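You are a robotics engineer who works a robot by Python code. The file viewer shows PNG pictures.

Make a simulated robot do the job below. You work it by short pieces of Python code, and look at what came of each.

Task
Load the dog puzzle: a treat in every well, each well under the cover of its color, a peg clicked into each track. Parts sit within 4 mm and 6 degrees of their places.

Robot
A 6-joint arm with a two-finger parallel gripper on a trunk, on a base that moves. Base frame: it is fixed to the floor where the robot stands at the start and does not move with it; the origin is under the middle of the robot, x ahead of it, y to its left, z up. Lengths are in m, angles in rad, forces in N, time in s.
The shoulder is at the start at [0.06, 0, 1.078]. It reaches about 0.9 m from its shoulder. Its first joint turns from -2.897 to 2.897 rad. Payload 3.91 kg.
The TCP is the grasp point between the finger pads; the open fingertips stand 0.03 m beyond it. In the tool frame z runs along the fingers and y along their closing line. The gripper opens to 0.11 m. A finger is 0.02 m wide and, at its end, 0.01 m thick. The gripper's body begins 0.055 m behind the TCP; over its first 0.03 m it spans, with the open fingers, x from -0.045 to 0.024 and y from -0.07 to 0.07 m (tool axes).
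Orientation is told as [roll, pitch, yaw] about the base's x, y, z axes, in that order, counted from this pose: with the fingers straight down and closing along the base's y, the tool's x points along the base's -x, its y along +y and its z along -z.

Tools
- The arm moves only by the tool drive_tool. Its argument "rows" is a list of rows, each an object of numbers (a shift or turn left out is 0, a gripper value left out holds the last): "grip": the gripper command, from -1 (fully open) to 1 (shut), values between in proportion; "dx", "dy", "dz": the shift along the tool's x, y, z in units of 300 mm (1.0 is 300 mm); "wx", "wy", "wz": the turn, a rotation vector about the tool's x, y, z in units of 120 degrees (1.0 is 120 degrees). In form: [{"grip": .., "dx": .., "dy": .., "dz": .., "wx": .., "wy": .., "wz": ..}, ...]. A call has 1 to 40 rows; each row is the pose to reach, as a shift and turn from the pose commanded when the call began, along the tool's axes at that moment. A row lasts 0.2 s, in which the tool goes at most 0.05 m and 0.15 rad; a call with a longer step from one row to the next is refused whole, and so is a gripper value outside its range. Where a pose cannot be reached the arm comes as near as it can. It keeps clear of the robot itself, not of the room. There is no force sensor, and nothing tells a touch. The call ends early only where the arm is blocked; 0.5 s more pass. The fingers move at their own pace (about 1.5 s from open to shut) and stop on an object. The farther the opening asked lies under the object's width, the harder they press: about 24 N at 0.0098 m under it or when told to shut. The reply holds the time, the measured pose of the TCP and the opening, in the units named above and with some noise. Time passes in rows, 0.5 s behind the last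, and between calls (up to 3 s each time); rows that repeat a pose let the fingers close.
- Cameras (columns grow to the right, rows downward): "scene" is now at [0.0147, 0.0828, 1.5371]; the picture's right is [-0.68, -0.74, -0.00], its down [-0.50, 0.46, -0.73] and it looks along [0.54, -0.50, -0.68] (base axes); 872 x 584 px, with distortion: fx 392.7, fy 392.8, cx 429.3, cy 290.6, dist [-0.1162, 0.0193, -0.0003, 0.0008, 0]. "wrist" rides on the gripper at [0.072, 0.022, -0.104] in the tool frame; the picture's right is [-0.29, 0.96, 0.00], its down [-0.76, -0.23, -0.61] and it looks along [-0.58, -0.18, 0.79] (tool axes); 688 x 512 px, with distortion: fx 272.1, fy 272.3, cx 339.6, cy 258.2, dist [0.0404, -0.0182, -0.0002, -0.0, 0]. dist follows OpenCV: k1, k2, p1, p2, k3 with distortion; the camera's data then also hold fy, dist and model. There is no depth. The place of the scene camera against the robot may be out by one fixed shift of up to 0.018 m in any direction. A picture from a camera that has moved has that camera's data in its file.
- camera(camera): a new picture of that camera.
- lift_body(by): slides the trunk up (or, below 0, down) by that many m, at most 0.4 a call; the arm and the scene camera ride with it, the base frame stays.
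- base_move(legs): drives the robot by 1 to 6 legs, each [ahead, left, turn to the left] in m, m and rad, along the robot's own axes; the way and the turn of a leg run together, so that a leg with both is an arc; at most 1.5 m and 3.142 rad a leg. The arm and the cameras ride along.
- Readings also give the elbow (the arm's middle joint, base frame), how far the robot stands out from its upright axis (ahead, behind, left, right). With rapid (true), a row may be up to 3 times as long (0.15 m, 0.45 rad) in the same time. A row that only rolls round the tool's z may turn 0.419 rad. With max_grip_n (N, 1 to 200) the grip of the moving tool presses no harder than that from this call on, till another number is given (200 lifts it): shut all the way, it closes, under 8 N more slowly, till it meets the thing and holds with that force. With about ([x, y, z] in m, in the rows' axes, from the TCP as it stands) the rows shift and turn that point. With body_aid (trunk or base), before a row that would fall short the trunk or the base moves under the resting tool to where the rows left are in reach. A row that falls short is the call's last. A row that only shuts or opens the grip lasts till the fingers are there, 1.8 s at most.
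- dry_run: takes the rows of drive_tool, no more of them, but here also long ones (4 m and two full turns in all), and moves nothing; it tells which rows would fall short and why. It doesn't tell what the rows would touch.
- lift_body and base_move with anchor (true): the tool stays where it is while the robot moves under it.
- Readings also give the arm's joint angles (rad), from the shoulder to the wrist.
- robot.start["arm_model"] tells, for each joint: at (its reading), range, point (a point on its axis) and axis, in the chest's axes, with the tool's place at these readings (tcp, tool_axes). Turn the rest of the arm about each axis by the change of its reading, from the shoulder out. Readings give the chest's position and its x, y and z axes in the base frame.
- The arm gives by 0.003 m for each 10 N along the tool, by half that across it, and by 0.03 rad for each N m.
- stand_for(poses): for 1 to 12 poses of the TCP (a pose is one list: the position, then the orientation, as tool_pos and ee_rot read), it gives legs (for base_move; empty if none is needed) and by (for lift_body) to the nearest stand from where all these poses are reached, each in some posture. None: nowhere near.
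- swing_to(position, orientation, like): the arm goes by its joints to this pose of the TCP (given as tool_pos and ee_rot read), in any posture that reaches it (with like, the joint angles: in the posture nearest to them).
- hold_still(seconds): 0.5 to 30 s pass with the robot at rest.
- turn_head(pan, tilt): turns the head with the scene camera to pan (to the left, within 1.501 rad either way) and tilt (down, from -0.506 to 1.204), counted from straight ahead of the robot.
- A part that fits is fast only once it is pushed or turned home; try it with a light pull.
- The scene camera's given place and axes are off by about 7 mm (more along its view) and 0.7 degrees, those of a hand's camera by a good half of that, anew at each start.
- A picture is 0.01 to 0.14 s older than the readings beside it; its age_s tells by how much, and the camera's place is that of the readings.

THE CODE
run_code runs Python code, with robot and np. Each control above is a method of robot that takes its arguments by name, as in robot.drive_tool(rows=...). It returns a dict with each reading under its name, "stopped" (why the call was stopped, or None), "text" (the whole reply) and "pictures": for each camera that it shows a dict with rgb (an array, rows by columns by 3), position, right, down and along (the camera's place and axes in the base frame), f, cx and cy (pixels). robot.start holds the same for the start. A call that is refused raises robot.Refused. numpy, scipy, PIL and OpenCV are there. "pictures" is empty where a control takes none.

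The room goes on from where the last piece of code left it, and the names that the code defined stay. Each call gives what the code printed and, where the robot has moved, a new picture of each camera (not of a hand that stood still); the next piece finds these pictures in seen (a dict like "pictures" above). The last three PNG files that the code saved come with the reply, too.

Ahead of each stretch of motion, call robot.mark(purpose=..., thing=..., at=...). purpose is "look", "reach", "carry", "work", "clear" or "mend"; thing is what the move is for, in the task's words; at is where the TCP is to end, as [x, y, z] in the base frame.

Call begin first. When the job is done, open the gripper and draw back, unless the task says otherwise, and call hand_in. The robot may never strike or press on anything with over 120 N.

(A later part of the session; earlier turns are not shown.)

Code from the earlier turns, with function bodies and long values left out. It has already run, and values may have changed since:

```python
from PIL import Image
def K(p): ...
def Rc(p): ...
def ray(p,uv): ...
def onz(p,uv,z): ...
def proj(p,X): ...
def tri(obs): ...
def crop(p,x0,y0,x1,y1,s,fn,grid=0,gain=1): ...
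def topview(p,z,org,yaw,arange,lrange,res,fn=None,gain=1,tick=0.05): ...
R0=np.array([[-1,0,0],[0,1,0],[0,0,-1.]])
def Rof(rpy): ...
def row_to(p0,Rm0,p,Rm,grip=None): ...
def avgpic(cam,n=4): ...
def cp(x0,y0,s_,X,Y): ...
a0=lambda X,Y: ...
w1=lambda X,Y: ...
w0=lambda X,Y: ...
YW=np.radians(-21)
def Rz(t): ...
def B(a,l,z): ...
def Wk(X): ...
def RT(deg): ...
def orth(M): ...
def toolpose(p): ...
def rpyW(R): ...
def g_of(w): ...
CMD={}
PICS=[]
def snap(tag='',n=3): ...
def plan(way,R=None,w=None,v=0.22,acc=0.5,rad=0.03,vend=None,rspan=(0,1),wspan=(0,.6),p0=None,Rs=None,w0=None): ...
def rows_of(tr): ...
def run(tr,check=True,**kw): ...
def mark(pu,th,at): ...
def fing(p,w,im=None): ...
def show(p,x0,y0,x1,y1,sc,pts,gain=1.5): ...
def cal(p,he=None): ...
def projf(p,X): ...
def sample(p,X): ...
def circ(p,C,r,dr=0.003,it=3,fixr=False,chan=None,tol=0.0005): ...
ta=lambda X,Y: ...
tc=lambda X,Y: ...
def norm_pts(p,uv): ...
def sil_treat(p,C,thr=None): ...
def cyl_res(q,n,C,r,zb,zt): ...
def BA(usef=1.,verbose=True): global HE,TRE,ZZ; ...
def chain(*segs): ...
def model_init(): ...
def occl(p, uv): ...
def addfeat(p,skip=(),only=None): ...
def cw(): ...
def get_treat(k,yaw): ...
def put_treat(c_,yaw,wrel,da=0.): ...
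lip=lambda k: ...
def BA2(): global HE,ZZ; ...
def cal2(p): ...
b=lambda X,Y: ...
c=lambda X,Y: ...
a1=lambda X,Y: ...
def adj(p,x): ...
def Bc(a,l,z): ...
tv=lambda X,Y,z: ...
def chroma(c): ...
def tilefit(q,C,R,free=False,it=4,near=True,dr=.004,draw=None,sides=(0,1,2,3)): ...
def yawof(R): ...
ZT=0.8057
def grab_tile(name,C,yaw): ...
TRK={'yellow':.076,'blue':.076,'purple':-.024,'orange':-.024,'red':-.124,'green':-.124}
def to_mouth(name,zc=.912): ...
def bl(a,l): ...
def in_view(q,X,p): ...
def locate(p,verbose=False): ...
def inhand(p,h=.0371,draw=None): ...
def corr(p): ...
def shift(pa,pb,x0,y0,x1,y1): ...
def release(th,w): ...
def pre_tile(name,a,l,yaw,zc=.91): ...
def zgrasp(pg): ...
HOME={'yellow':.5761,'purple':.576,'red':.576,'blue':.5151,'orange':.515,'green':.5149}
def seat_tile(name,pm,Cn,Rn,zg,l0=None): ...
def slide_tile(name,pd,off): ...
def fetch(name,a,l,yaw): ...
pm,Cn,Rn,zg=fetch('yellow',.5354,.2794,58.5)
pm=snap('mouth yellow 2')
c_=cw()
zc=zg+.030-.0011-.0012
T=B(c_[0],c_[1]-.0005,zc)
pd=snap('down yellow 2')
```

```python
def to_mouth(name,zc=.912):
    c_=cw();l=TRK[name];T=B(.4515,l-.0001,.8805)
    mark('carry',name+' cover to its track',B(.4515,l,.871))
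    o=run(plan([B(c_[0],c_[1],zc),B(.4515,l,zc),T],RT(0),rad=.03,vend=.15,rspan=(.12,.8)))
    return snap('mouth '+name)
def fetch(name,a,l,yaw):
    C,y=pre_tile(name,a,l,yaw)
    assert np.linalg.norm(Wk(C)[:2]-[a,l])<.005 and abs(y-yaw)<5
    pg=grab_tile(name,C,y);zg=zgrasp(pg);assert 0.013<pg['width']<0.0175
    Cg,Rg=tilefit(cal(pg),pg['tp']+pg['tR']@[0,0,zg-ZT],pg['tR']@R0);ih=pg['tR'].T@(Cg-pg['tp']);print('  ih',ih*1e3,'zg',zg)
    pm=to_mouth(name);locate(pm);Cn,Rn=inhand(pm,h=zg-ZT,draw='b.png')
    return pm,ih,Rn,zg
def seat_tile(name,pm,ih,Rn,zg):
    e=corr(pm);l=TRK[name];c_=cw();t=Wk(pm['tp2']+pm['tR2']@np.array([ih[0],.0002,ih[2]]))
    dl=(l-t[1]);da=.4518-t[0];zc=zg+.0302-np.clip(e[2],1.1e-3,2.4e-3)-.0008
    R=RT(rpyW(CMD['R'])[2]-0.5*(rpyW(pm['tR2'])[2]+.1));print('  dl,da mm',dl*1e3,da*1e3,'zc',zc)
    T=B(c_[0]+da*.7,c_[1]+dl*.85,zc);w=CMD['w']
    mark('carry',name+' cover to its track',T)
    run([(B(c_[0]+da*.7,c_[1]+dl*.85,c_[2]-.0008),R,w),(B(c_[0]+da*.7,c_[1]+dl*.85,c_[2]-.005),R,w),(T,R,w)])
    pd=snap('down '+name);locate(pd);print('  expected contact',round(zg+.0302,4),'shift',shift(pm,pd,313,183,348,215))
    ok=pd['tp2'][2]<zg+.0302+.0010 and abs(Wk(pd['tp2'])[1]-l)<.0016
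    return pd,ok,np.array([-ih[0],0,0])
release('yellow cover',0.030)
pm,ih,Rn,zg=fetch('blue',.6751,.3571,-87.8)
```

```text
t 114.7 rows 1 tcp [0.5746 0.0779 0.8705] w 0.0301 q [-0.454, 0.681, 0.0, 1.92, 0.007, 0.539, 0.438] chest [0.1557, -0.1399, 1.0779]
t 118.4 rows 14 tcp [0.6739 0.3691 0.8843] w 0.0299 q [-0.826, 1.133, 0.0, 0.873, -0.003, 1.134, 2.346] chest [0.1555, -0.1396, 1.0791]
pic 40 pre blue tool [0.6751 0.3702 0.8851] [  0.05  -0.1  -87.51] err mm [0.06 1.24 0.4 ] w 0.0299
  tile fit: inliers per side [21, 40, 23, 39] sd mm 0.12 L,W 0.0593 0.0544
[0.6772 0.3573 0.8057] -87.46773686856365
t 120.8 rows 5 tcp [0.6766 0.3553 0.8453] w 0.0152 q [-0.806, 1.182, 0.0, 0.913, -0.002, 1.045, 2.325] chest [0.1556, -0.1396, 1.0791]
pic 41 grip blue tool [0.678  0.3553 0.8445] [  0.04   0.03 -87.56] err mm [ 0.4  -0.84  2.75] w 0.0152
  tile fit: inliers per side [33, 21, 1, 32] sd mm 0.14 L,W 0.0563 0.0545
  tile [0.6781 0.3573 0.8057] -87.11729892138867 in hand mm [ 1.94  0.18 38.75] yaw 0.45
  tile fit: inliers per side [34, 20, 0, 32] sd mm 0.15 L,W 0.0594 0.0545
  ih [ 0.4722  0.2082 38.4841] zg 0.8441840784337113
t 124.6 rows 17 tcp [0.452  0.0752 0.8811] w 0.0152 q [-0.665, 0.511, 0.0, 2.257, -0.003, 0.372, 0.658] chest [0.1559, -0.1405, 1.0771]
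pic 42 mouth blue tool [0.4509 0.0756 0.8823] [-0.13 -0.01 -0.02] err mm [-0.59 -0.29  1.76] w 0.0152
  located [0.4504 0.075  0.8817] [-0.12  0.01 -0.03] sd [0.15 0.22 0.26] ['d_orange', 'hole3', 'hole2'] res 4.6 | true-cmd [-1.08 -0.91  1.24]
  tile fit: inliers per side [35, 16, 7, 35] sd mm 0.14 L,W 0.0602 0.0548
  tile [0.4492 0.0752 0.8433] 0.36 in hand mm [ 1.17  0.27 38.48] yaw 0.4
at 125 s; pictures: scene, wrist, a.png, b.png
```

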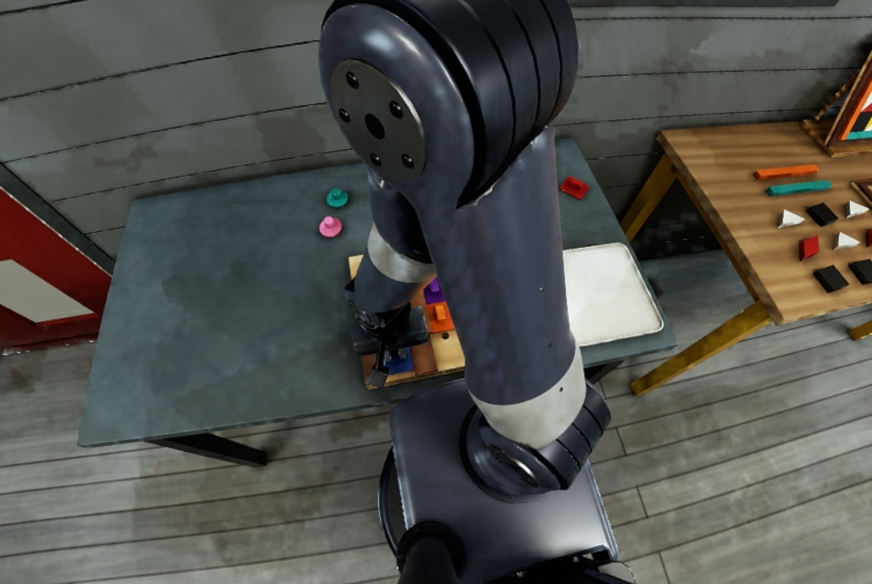

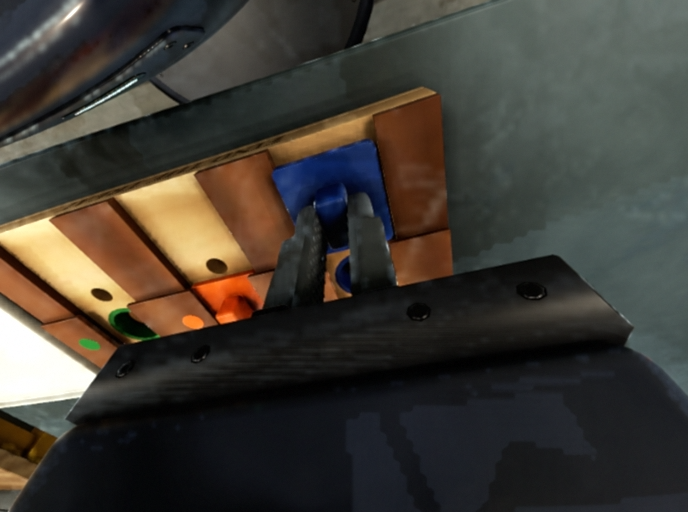

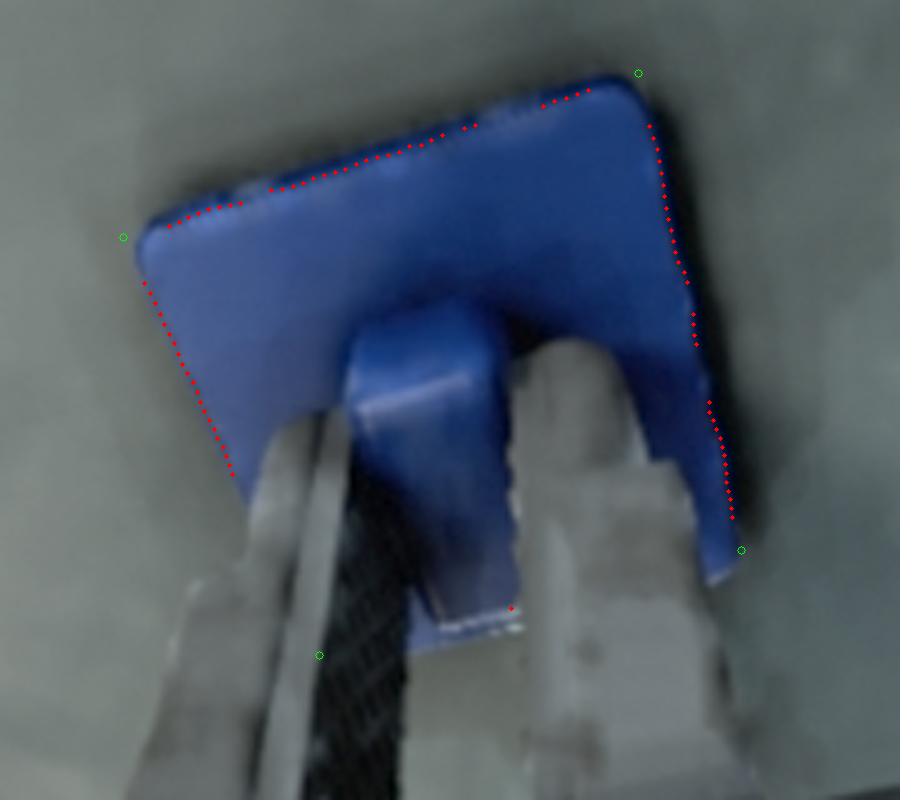

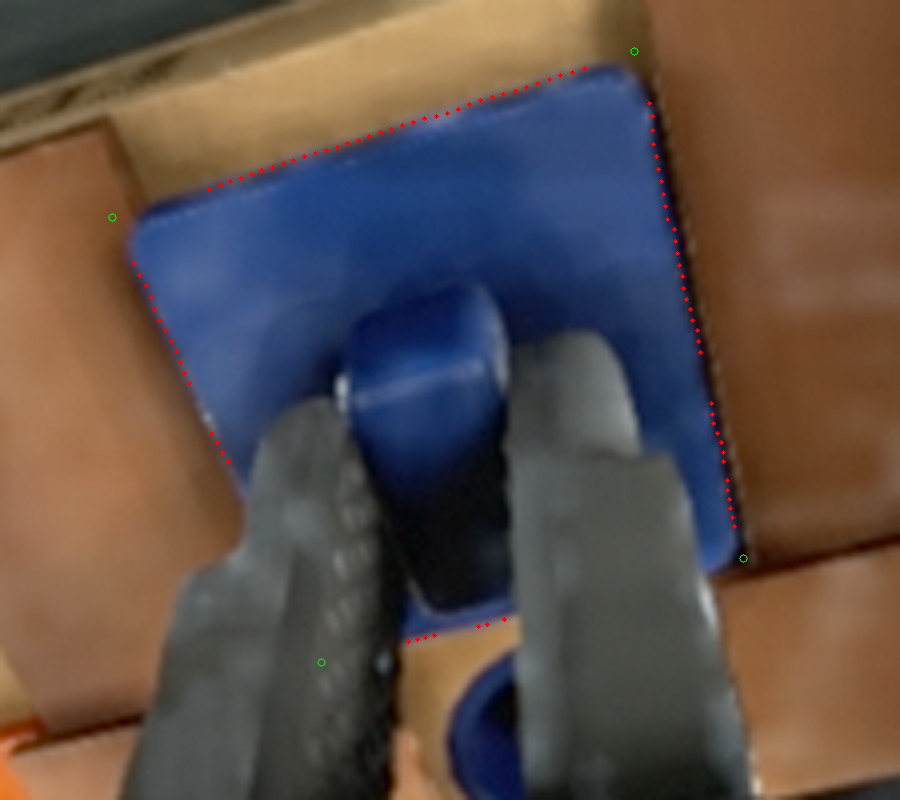

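```python
pd,ok,off=seat_tile('blue',pm,ih,Rn,zg);print(ok,off)
if ok: pf=slide_tile('blue',pd,off)
```

```text
dl,da mm 0.8926073684701469 1.8589972216053186 zc 0.8723471866471433
t 125.5 rows 3 tcp [0.4533 0.0756 0.8742] w 0.0152 q [-0.663, 0.543, 0.0, 2.251, -0.003, 0.346, 0.658] chest [0.1559, -0.1405, 1.0771]
pic 43 down blue tool [0.4526 0.0754 0.8744] [-0.12 -0.04 -0.01] err mm [-0.24 -1.28  2.05] w 0.0152
  located [0.452  0.076  0.8745] [-0.11 -0.03 -0.03] sd [0.14 0.16 0.19] ['hole3', 'hole2'] res 2.1 | true-cmd [-0.78 -0.63  2.16]
  expected contact 0.8744 shift (0.987, array([0.02, 0.  ]))
True [-0.0005  0.      0.    ]
t 127.0 rows 6 tcp [0.5156 0.0768 0.8745] w 0.0152 q [-0.539, 0.602, 0.0, 2.087, -0.002, 0.45, 0.532] chest [0.1561, -0.1406, 1.0771]
pic 44 home blue tool [0.5143 0.0773 0.8748] [-0.12  0.04 -0.03] err mm [-1.43  1.05  2.35] w 0.0152
  located [0.5145 0.0769 0.8748] [-0.13  0.06 -0.03] sd [0.07 0.09 0.14] ['d_orange', 'd_blue', 'hole1', 'hole2'] res 4.1 | true-cmd [-1.23  0.71  2.32]
at 127 s; pictures: scene, wrist, a.png
```

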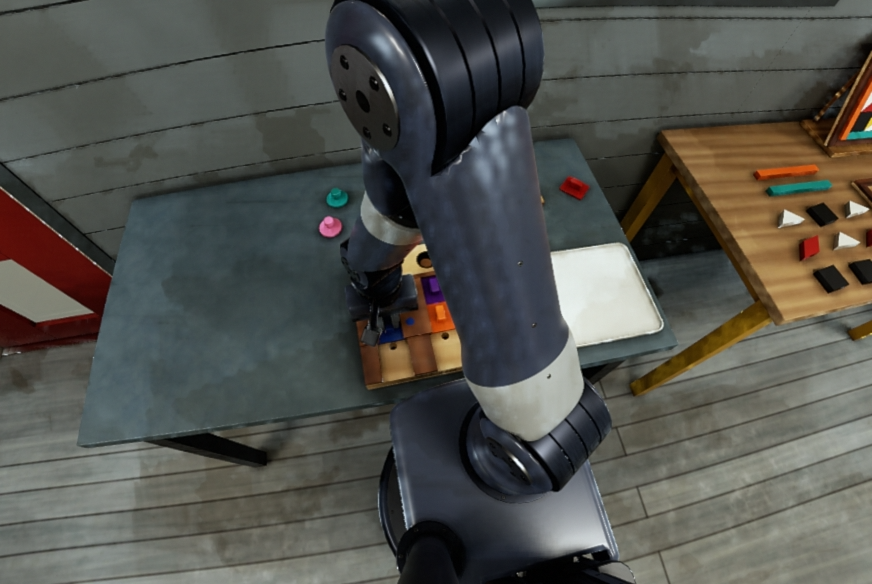

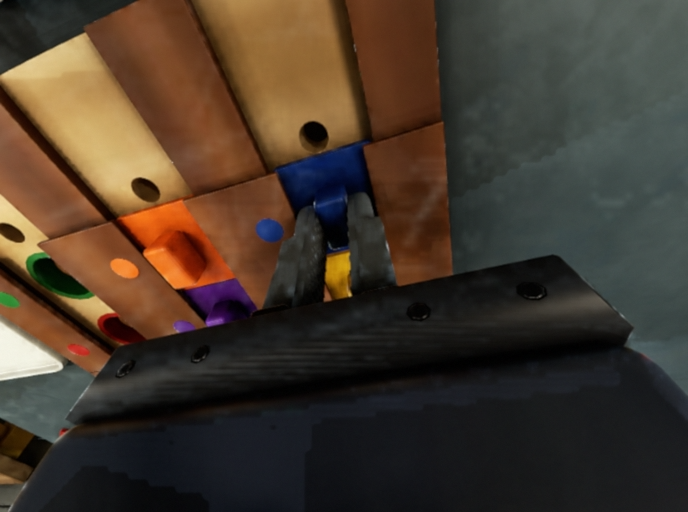

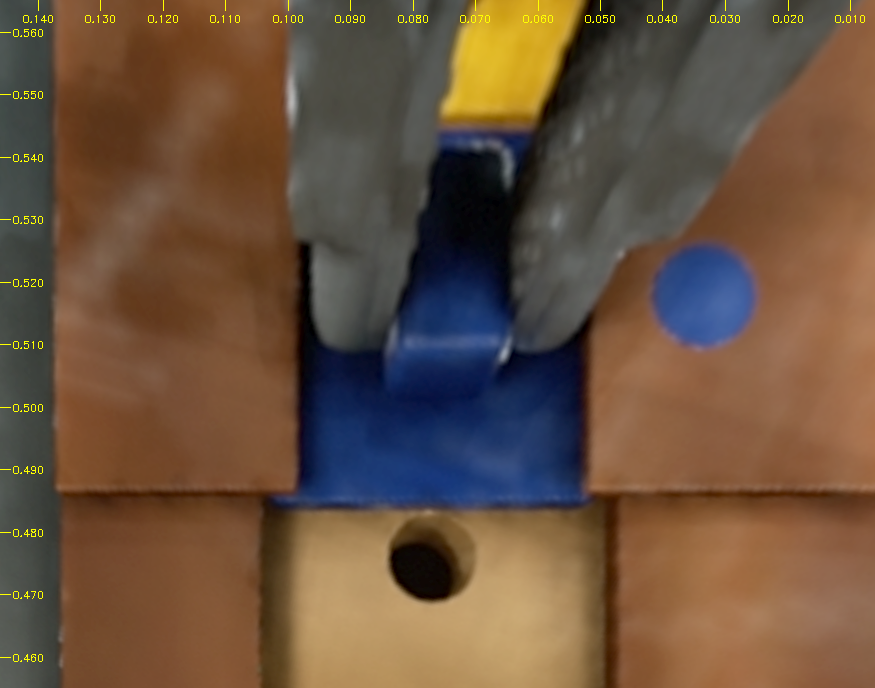

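```python
c_=cw();T=B(c_[0]+.0015,c_[1],c_[2])
mark('work','slide the blue cover over its well',T)
run([(T,CMD['R'],CMD['w'])])
pf=snap('home blue 2');locate(pf)
topview(cal2(pf),0.8350,(0,0),YW,(.455,.565),(.006,.146),0.00016,'c.png',tick=.01,gain=1.4)
HOME.update(green=.5157)
release('blue cover',0.030)
pm,ih,Rn,zg=fetch('red',.804,-.4298,40.8)
```

```text
t 128.0 rows 1 tcp [0.5183 0.0765 0.8739] w 0.0152 q [-0.536, 0.606, 0.0, 2.086, -0.002, 0.449, 0.529] chest [0.156, -0.1406, 1.0771]
pic 45 home blue 2 tool [0.5161 0.0763 0.8736] [-0.12 -0.06  0.03] err mm [-1.14  0.02  1.17] w 0.0152
  located [0.5163 0.0762 0.8742] [-0.12 -0.04 -0.02] sd [0.09 0.12 0.15] ['d_orange', 'd_blue', 'hole1', 'hole2'] res 5.0 | true-cmd [-0.95 -0.    1.74]
t 128.8 rows 1 tcp [0.5181 0.0772 0.8726] w 0.0302 q [-0.538, 0.607, 0.0, 2.082, -0.003, 0.45, 0.532] chest [0.156, -0.1406, 1.0771]
t 133.3 rows 17 tcp [ 0.7953 -0.4403  0.8866] w 0.0302 q [0.585, 1.26, 0.0, 0.604, 0.003, 1.279, -1.304] chest [0.1557, -0.1403, 1.0782]
pic 46 pre red tool [ 0.794  -0.4402  0.887 ] [ 0.17 -0.18 40.66] err mm [-0.55 -0.81  2.27] w 0.0302
  tile fit: inliers per side [21, 28, 28, 24] sd mm 0.10 L,W 0.06 0.055
[ 0.8031 -0.4324  0.8057] 41.63602084617638
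t 135.1 rows 5 tcp [ 0.8039 -0.4345  0.8412] w 0.015 q [0.567, 1.337, 0.0, 0.583, -0.002, 1.216, -1.304] chest [0.1558, -0.1403, 1.0782]
pic 47 grip red tool [ 0.8024 -0.4334  0.8427] [-0.12  0.1  41.65] err mm [-1.09  0.05  1.02] w 0.015
  tile fit: inliers per side [39, 15, 5, 34] sd mm 0.11 L,W 0.06 0.0547
  tile [ 0.8033 -0.4323  0.8057] 41.786049318547796 in hand mm [-1.46  0.33 37.02] yaw 0.13
  tile fit: inliers per side [39, 16, 4, 34] sd mm 0.13 L,W 0.0594 0.0545
  ih [-1.0433  0.398  36.5393] zg 0.8422392658468891
t 139.5 rows 17 tcp [ 0.451  -0.1233  0.8824] w 0.015 q [0.23, 0.463, 0.0, 2.395, 0.003, 0.283, -0.244] chest [0.1551, -0.1414, 1.0781]
pic 48 mouth red tool [ 0.4508 -0.1237  0.8812] [-0.09  0.    0.03] err mm [-0.74  0.44  0.73] w 0.015
  located [ 0.4509 -0.1235  0.8821] [-0.05  0.01 -0.01] sd [0.18 0.1  0.25] ['d_orange', 'd_blue', 'hole2'] res 3.6 | true-cmd [-0.61  0.59  1.57]
  tile fit: inliers per side [38, 18, 2, 20] sd mm 0.13 L,W 0.0572 0.0544
  tile [ 0.45   -0.1233  0.8455] -0.04 in hand mm [ 0.88  0.29 36.54] yaw -0.03
at 140 s; pictures: scene, wrist, c.png, a.png, b.png
```

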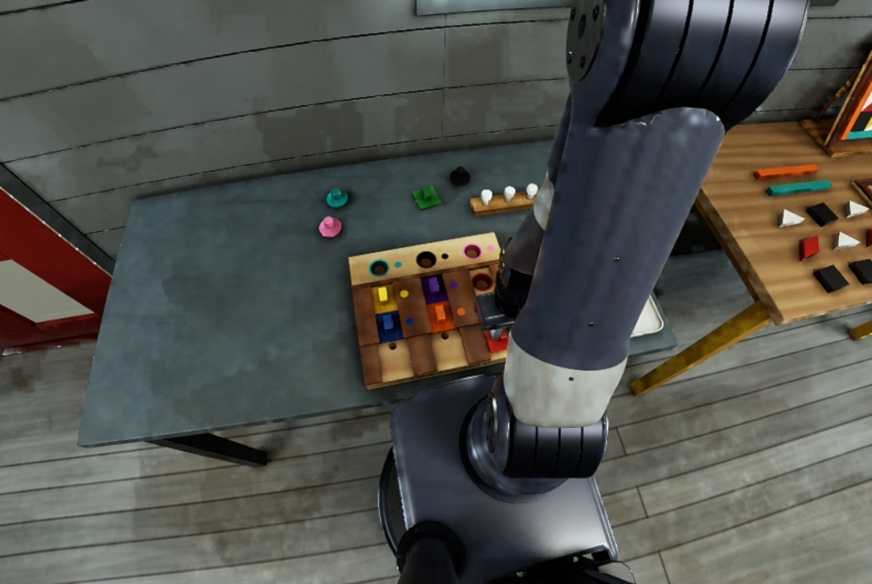

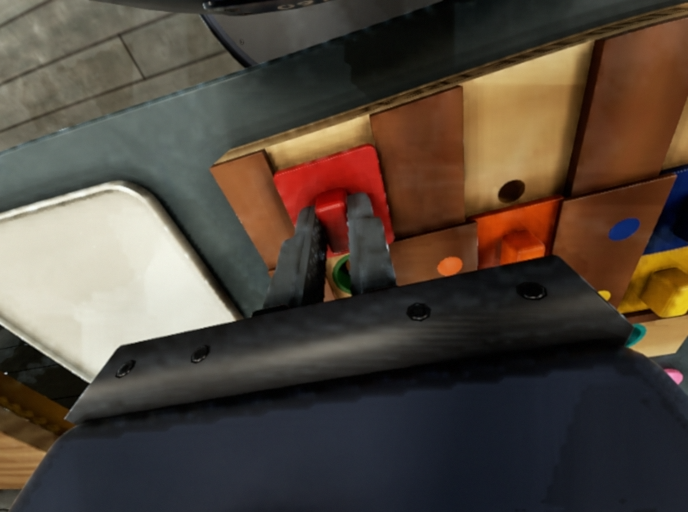

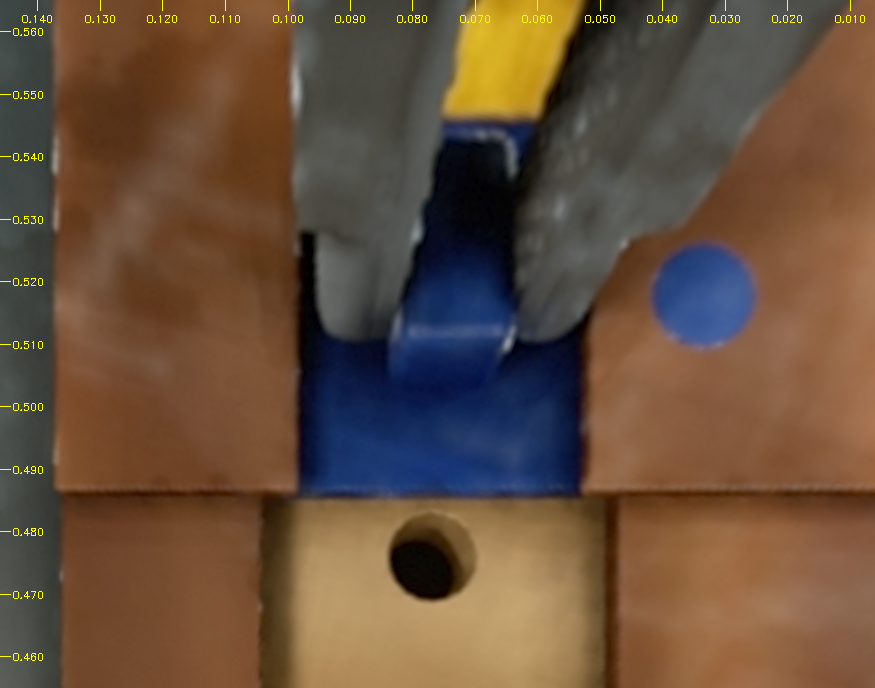

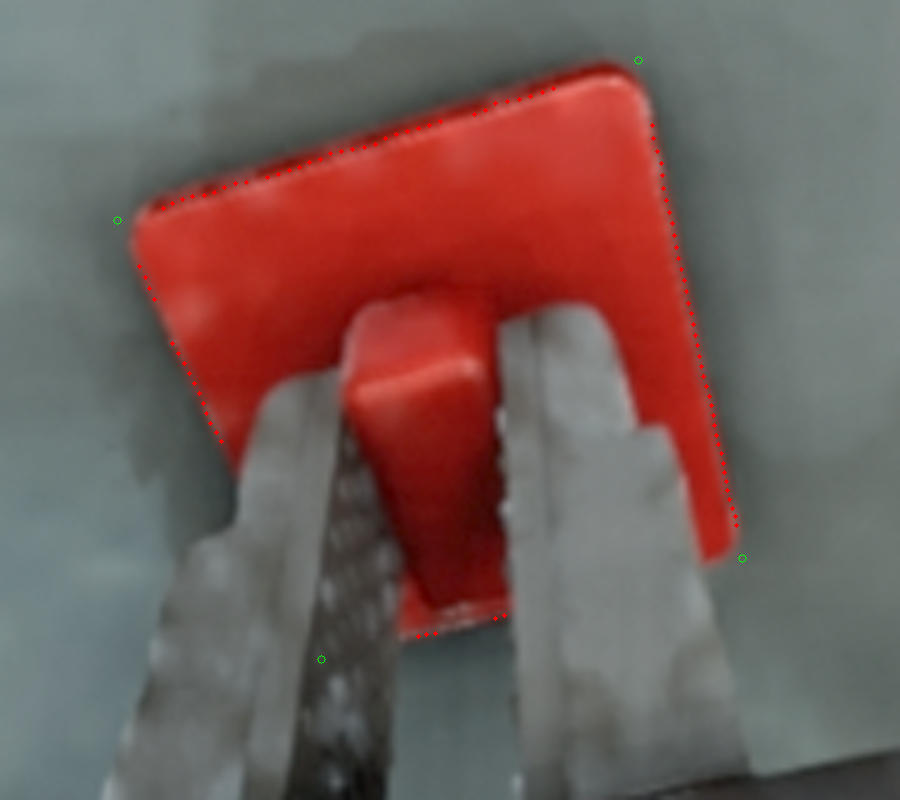

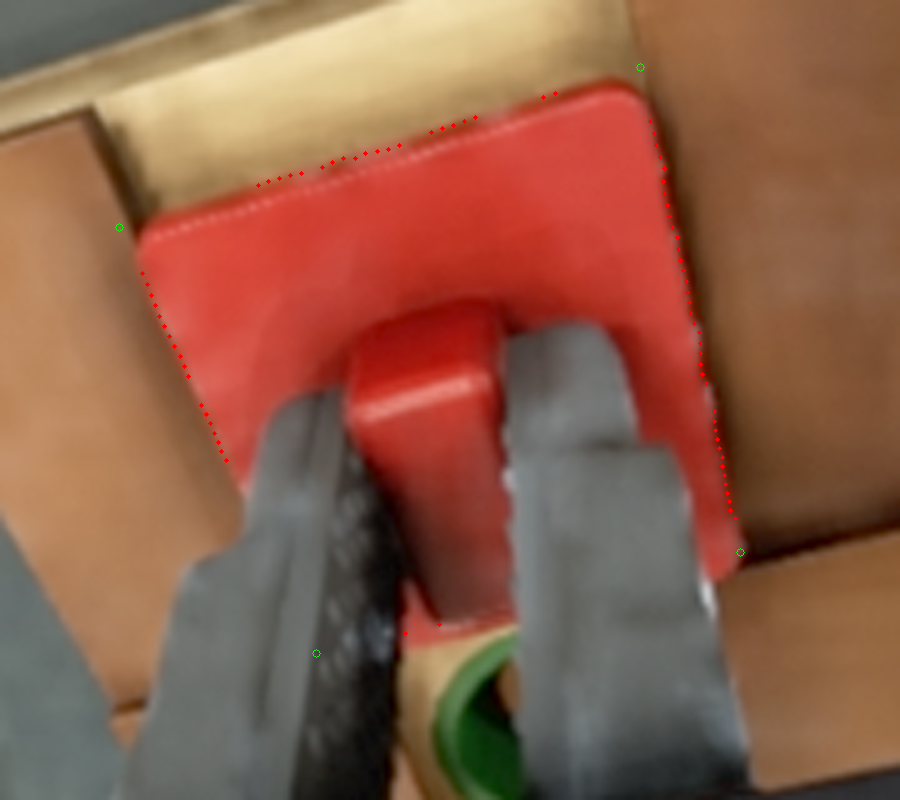

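```python
HOME.update(red=.5763)
pd,ok,off=seat_tile('red',pm,ih,Rn,zg);print(ok,off)
if ok: pf=slide_tile('red',pd,off)
```

```text
dl,da mm -0.6559644352587546 -0.12620867705592786 zc 0.8700717573715552
t 140.5 rows 3 tcp [ 0.4522 -0.1249  0.8726] w 0.015 q [0.234, 0.508, 0.0, 2.393, 0.002, 0.239, -0.246] chest [0.1551, -0.1414, 1.0782]
pic 49 down red tool [ 0.4518 -0.1247  0.8719] [-0.06 -0.01  0.09] err mm [ 0.37 -0.    1.87] w 0.015
  located [ 0.4519 -0.1246  0.8726] [-0.06 -0.01  0.07] sd [0.2  0.09 0.21] ['d_blue', 'hole2'] res 1.1 | true-cmd [0.52 0.02 2.57]
  expected contact 0.8724 shift (0.987, array([0.01, 0.1 ]))
True [0.001 0.    0.   ]
t 142.5 rows 9 tcp [ 0.5753 -0.1249  0.8731] w 0.015 q [0.141, 0.637, 0.0, 2.018, 0.002, 0.485, -0.154] chest [0.1552, -0.1414, 1.0781]
pic 50 home red tool [ 0.5744 -0.125   0.8734] [-0.05  0.03  0.12] err mm [-1.07 -0.54  3.21] w 0.015
  located [ 0.5744 -0.1244  0.8729] [-0.04  0.02  0.03] sd [0.04 0.04 0.08] ['d_green', 'd_orange', 'd_purple', 'd_teal'] res 2.2 | true-cmd [-1.02  0.05  2.74]
at 143 s; pictures: scene, wrist, a.png
```

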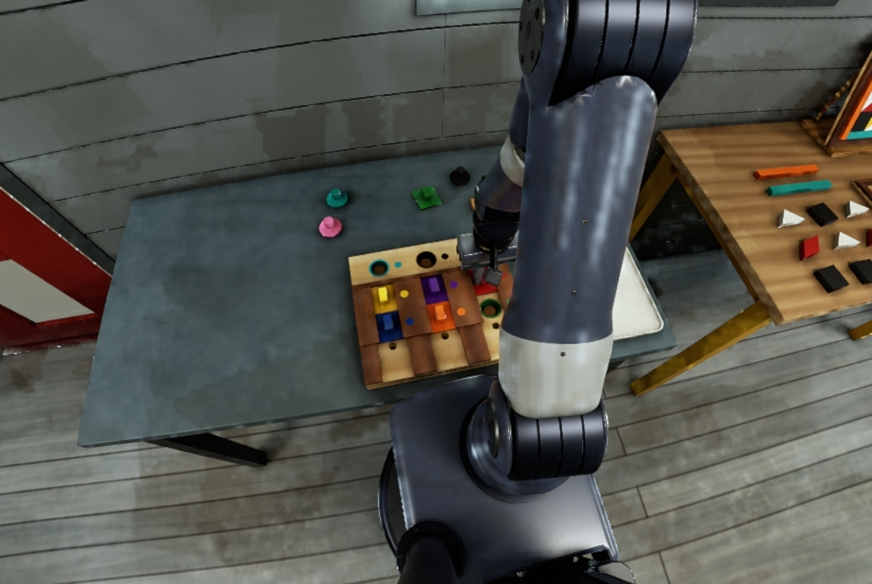

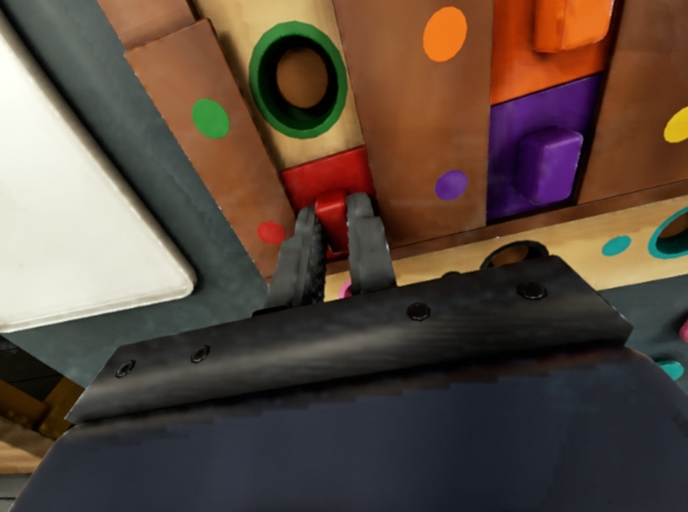

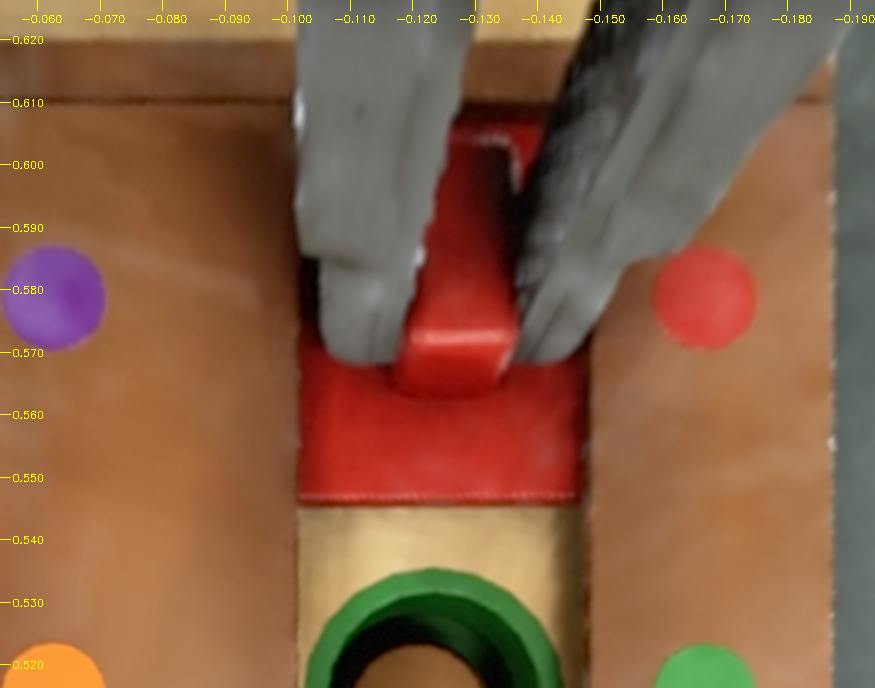

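```python
release('red cover',0.030)
pm,ih,Rn,zg=fetch('green',.845,-.064,9.5)
Image.fromarray(np.vstack([PICS[-3]['rgb'][:340],PICS[-2]['rgb'][:340]])).resize((1032,1020),Image.LANCZOS).save('c.png')
```

```text
t 143.1 rows 1 tcp [ 0.5768 -0.1252  0.8718] w 0.03 q [0.14, 0.642, 0.0, 2.018, 0.0, 0.482, -0.15] chest [0.1554, -0.1415, 1.078]
t 146.1 rows 10 tcp [ 0.8337 -0.0682  0.887 ] w 0.03 q [-0.023, 1.049, 0.0, 1.044, 0.0, 1.052, -0.148] chest [0.156, -0.1411, 1.0796]
pic 51 pre green tool [ 0.8326 -0.068   0.8874] [-0.    0.26  9.3 ] err mm [ 0.03 -0.75  2.67] w 0.03
  tile fit: inliers per side [21, 40, 25, 40] sd mm 0.09 L,W 0.0597 0.0547
[ 0.845  -0.0646  0.8057] 10.762178956299026
t 148.4 rows 5 tcp [ 0.8468 -0.0666  0.8436] w 0.0152 q [-0.023, 1.155, 0.0, 0.976, 0.003, 1.011, -0.173] chest [0.1561, -0.1412, 1.0796]
pic 52 grip green tool [ 0.8457 -0.0659  0.8439] [ 0.16  0.16 10.57] err mm [ 0.32 -0.19  2.23] w 0.0152
  tile fit: inliers per side [39, 20, 9, 40] sd mm 0.12 L,W 0.0593 0.0548
  tile [ 0.8452 -0.0658  0.8057] 10.800404698867114 in hand mm [ 0.42  0.09 38.23] yaw 0.23
  tile fit: inliers per side [39, 20, 9, 40] sd mm 0.12 L,W 0.0594 0.0545
  ih [ 0.4916  0.1816 37.7449] zg 0.843444900175952
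t 152.5 rows 15 tcp [ 0.4512 -0.1231  0.8802] w 0.0152 q [0.232, 0.464, 0.0, 2.391, 0.003, 0.284, -0.248] chest [0.157, -0.1402, 1.0777]
pic 53 mouth green tool [ 0.4515 -0.124   0.8806] [-0.05  0.14  0.14] err mm [0.03 0.07 0.14] w 0.0152
  located [ 0.4513 -0.1242  0.8818] [-0.01  0.15  0.11] sd [0.17 0.09 0.23] ['d_orange', 'd_blue', 'hole2'] res 4.4 | true-cmd [-0.21 -0.15  1.34]
  tile fit: inliers per side [38, 21, 10, 33] sd mm 0.11 L,W 0.0605 0.0546
  tile [ 0.4501 -0.1242  0.8441] 0.33 in hand mm [ 1.09  0.01 37.74] yaw 0.22
at 153 s; pictures: scene, wrist, a.png, b.png, c.png
```

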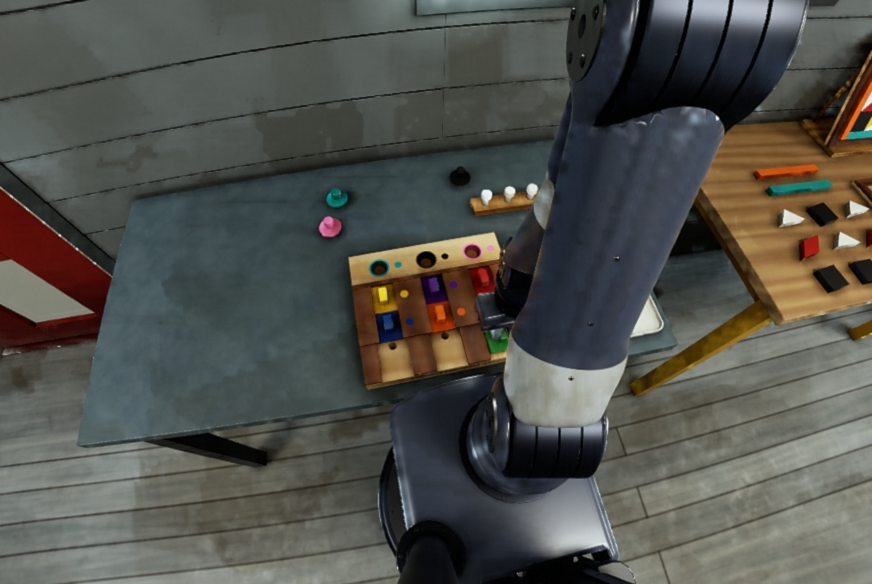

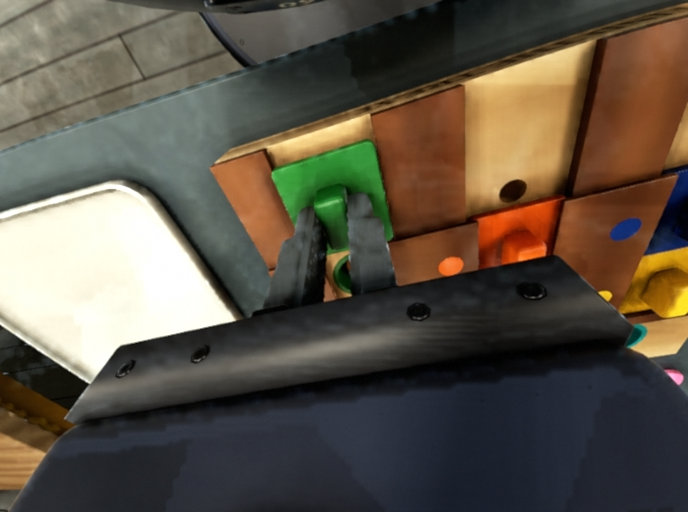

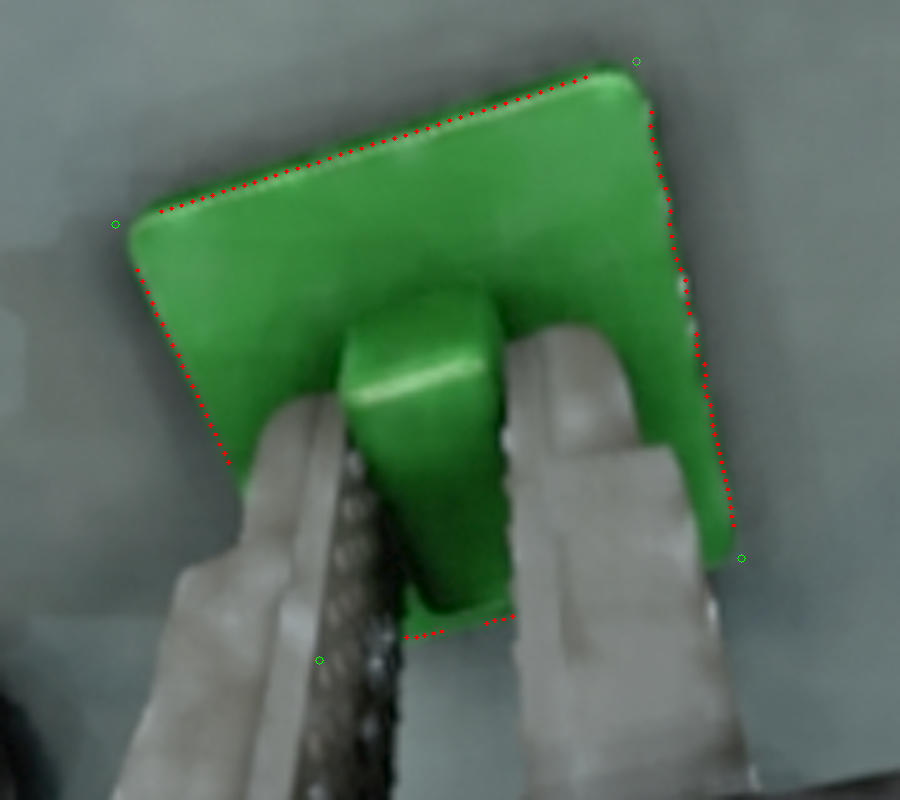

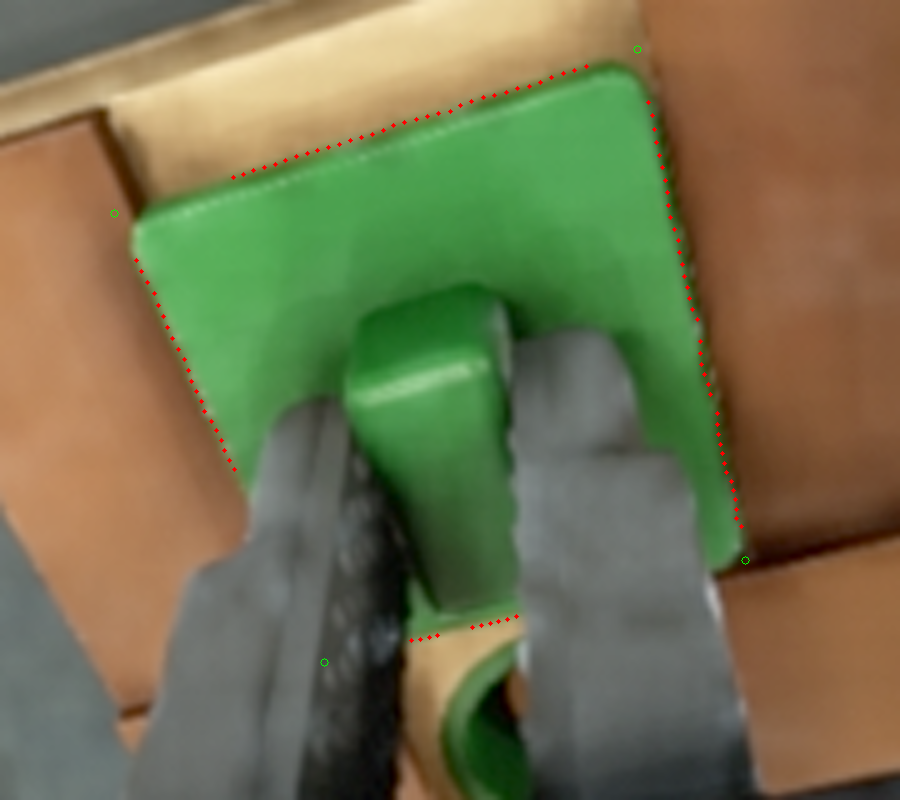

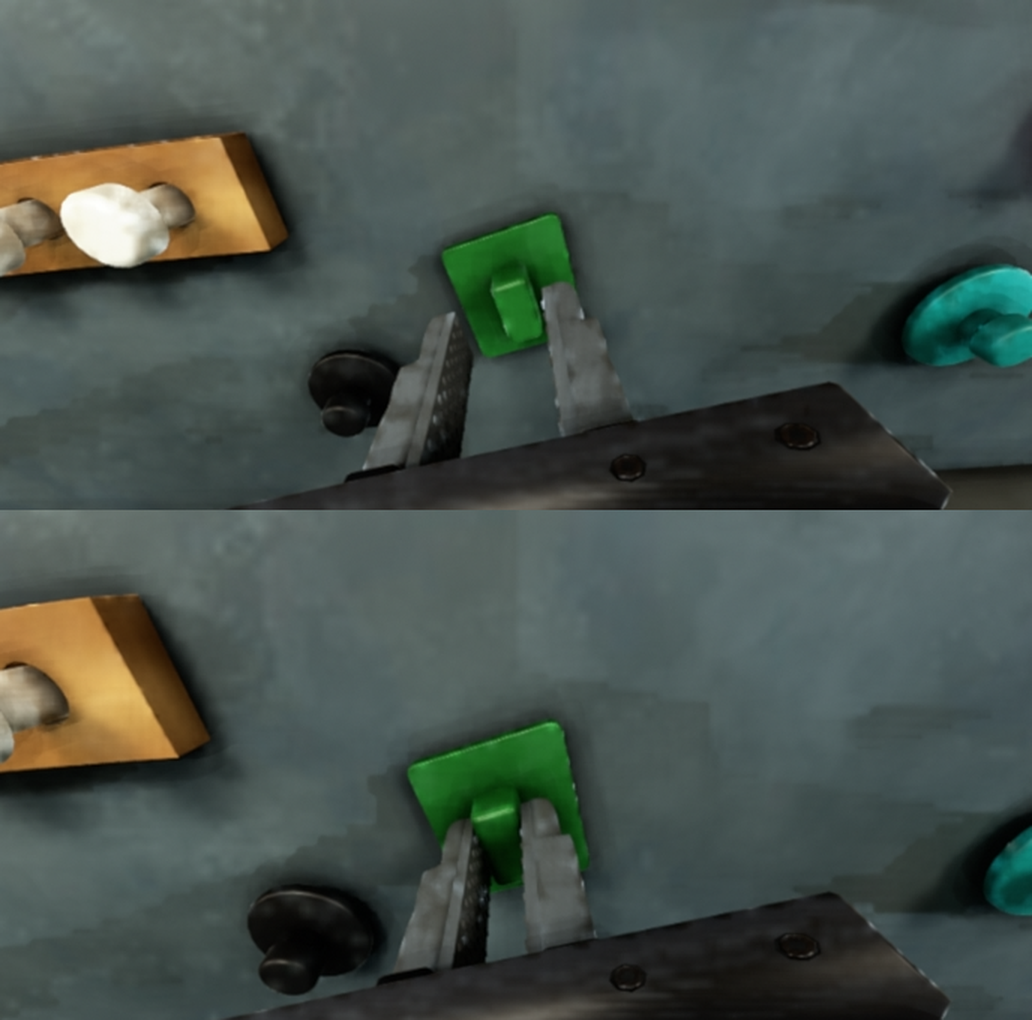

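```python
HOME.update(green=.5163)
pd,ok,off=seat_tile('green',pm,ih,Rn,zg);print(ok,off)
if ok: pf=slide_tile('green',pd,off)
Image.fromarray(np.vstack([np.hstack([show(PICS[21],150,140,270,260,5,[],1.2),show(PICS[22],90,145,210,265,5,[],1.2)]),np.hstack([show(PICS[51],180,200,300,320,5,[],2.2),show(PICS[52],150,225,270,345,5,[],2.2)])])).save('b.png')
Image.fromarray(np.vstack([np.hstack([show(PICS[6],580,240,688,348,5,[],1.2),show(PICS[51],580,150,688,258,5,[],1.4)]),np.hstack([show(PICS[21],175,235,283,343,5,[],1.4),show(PICS[22],140,250,248,358,5,[],1.4)])])).save('c.png')
```

```text
dl,da mm 0.05660291639045245 1.1031314129057446 zc 0.8715016068297774
t 153.5 rows 3 tcp [ 0.4524 -0.1255  0.8723] w 0.0152 q [0.234, 0.504, 0.0, 2.391, 0.005, 0.246, -0.251] chest [0.1569, -0.1402, 1.0777]
pic 54 down green tool [ 0.4516 -0.1252  0.8736] [-0.11  0.04  0.15] err mm [-0.7  -1.11  2.1 ] w 0.0152
  located [ 0.4518 -0.1245  0.8741] [-0.1   0.05  0.11] sd [0.22 0.09 0.22] ['d_blue', 'hole2'] res 0.8 | true-cmd [-0.47 -0.44  2.62]
  expected contact 0.8736 shift (0.996, array([0.02, 0.08]))
True [-0.0005  0.      0.    ]
t 154.9 rows 6 tcp [ 0.5168 -0.1248  0.8729] w 0.0152 q [0.173, 0.567, 0.0, 2.199, 0.003, 0.375, -0.188] chest [0.157, -0.1402, 1.0778]
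pic 55 home green tool [ 0.5164 -0.125   0.8731] [0.07 0.06 0.08] err mm [-0.57 -0.99  1.49] w 0.0152
  located [ 0.5161 -0.1239  0.8733] [0.04 0.09 0.07] sd [0.05 0.05 0.08] ['d_green', 'd_orange', 'hole3', 'd_yellow', 'hole2'] res 1.5 | true-cmd [-0.88  0.05  1.71]
at 155 s; pictures: scene, wrist, a.png, b.png, c.png
```

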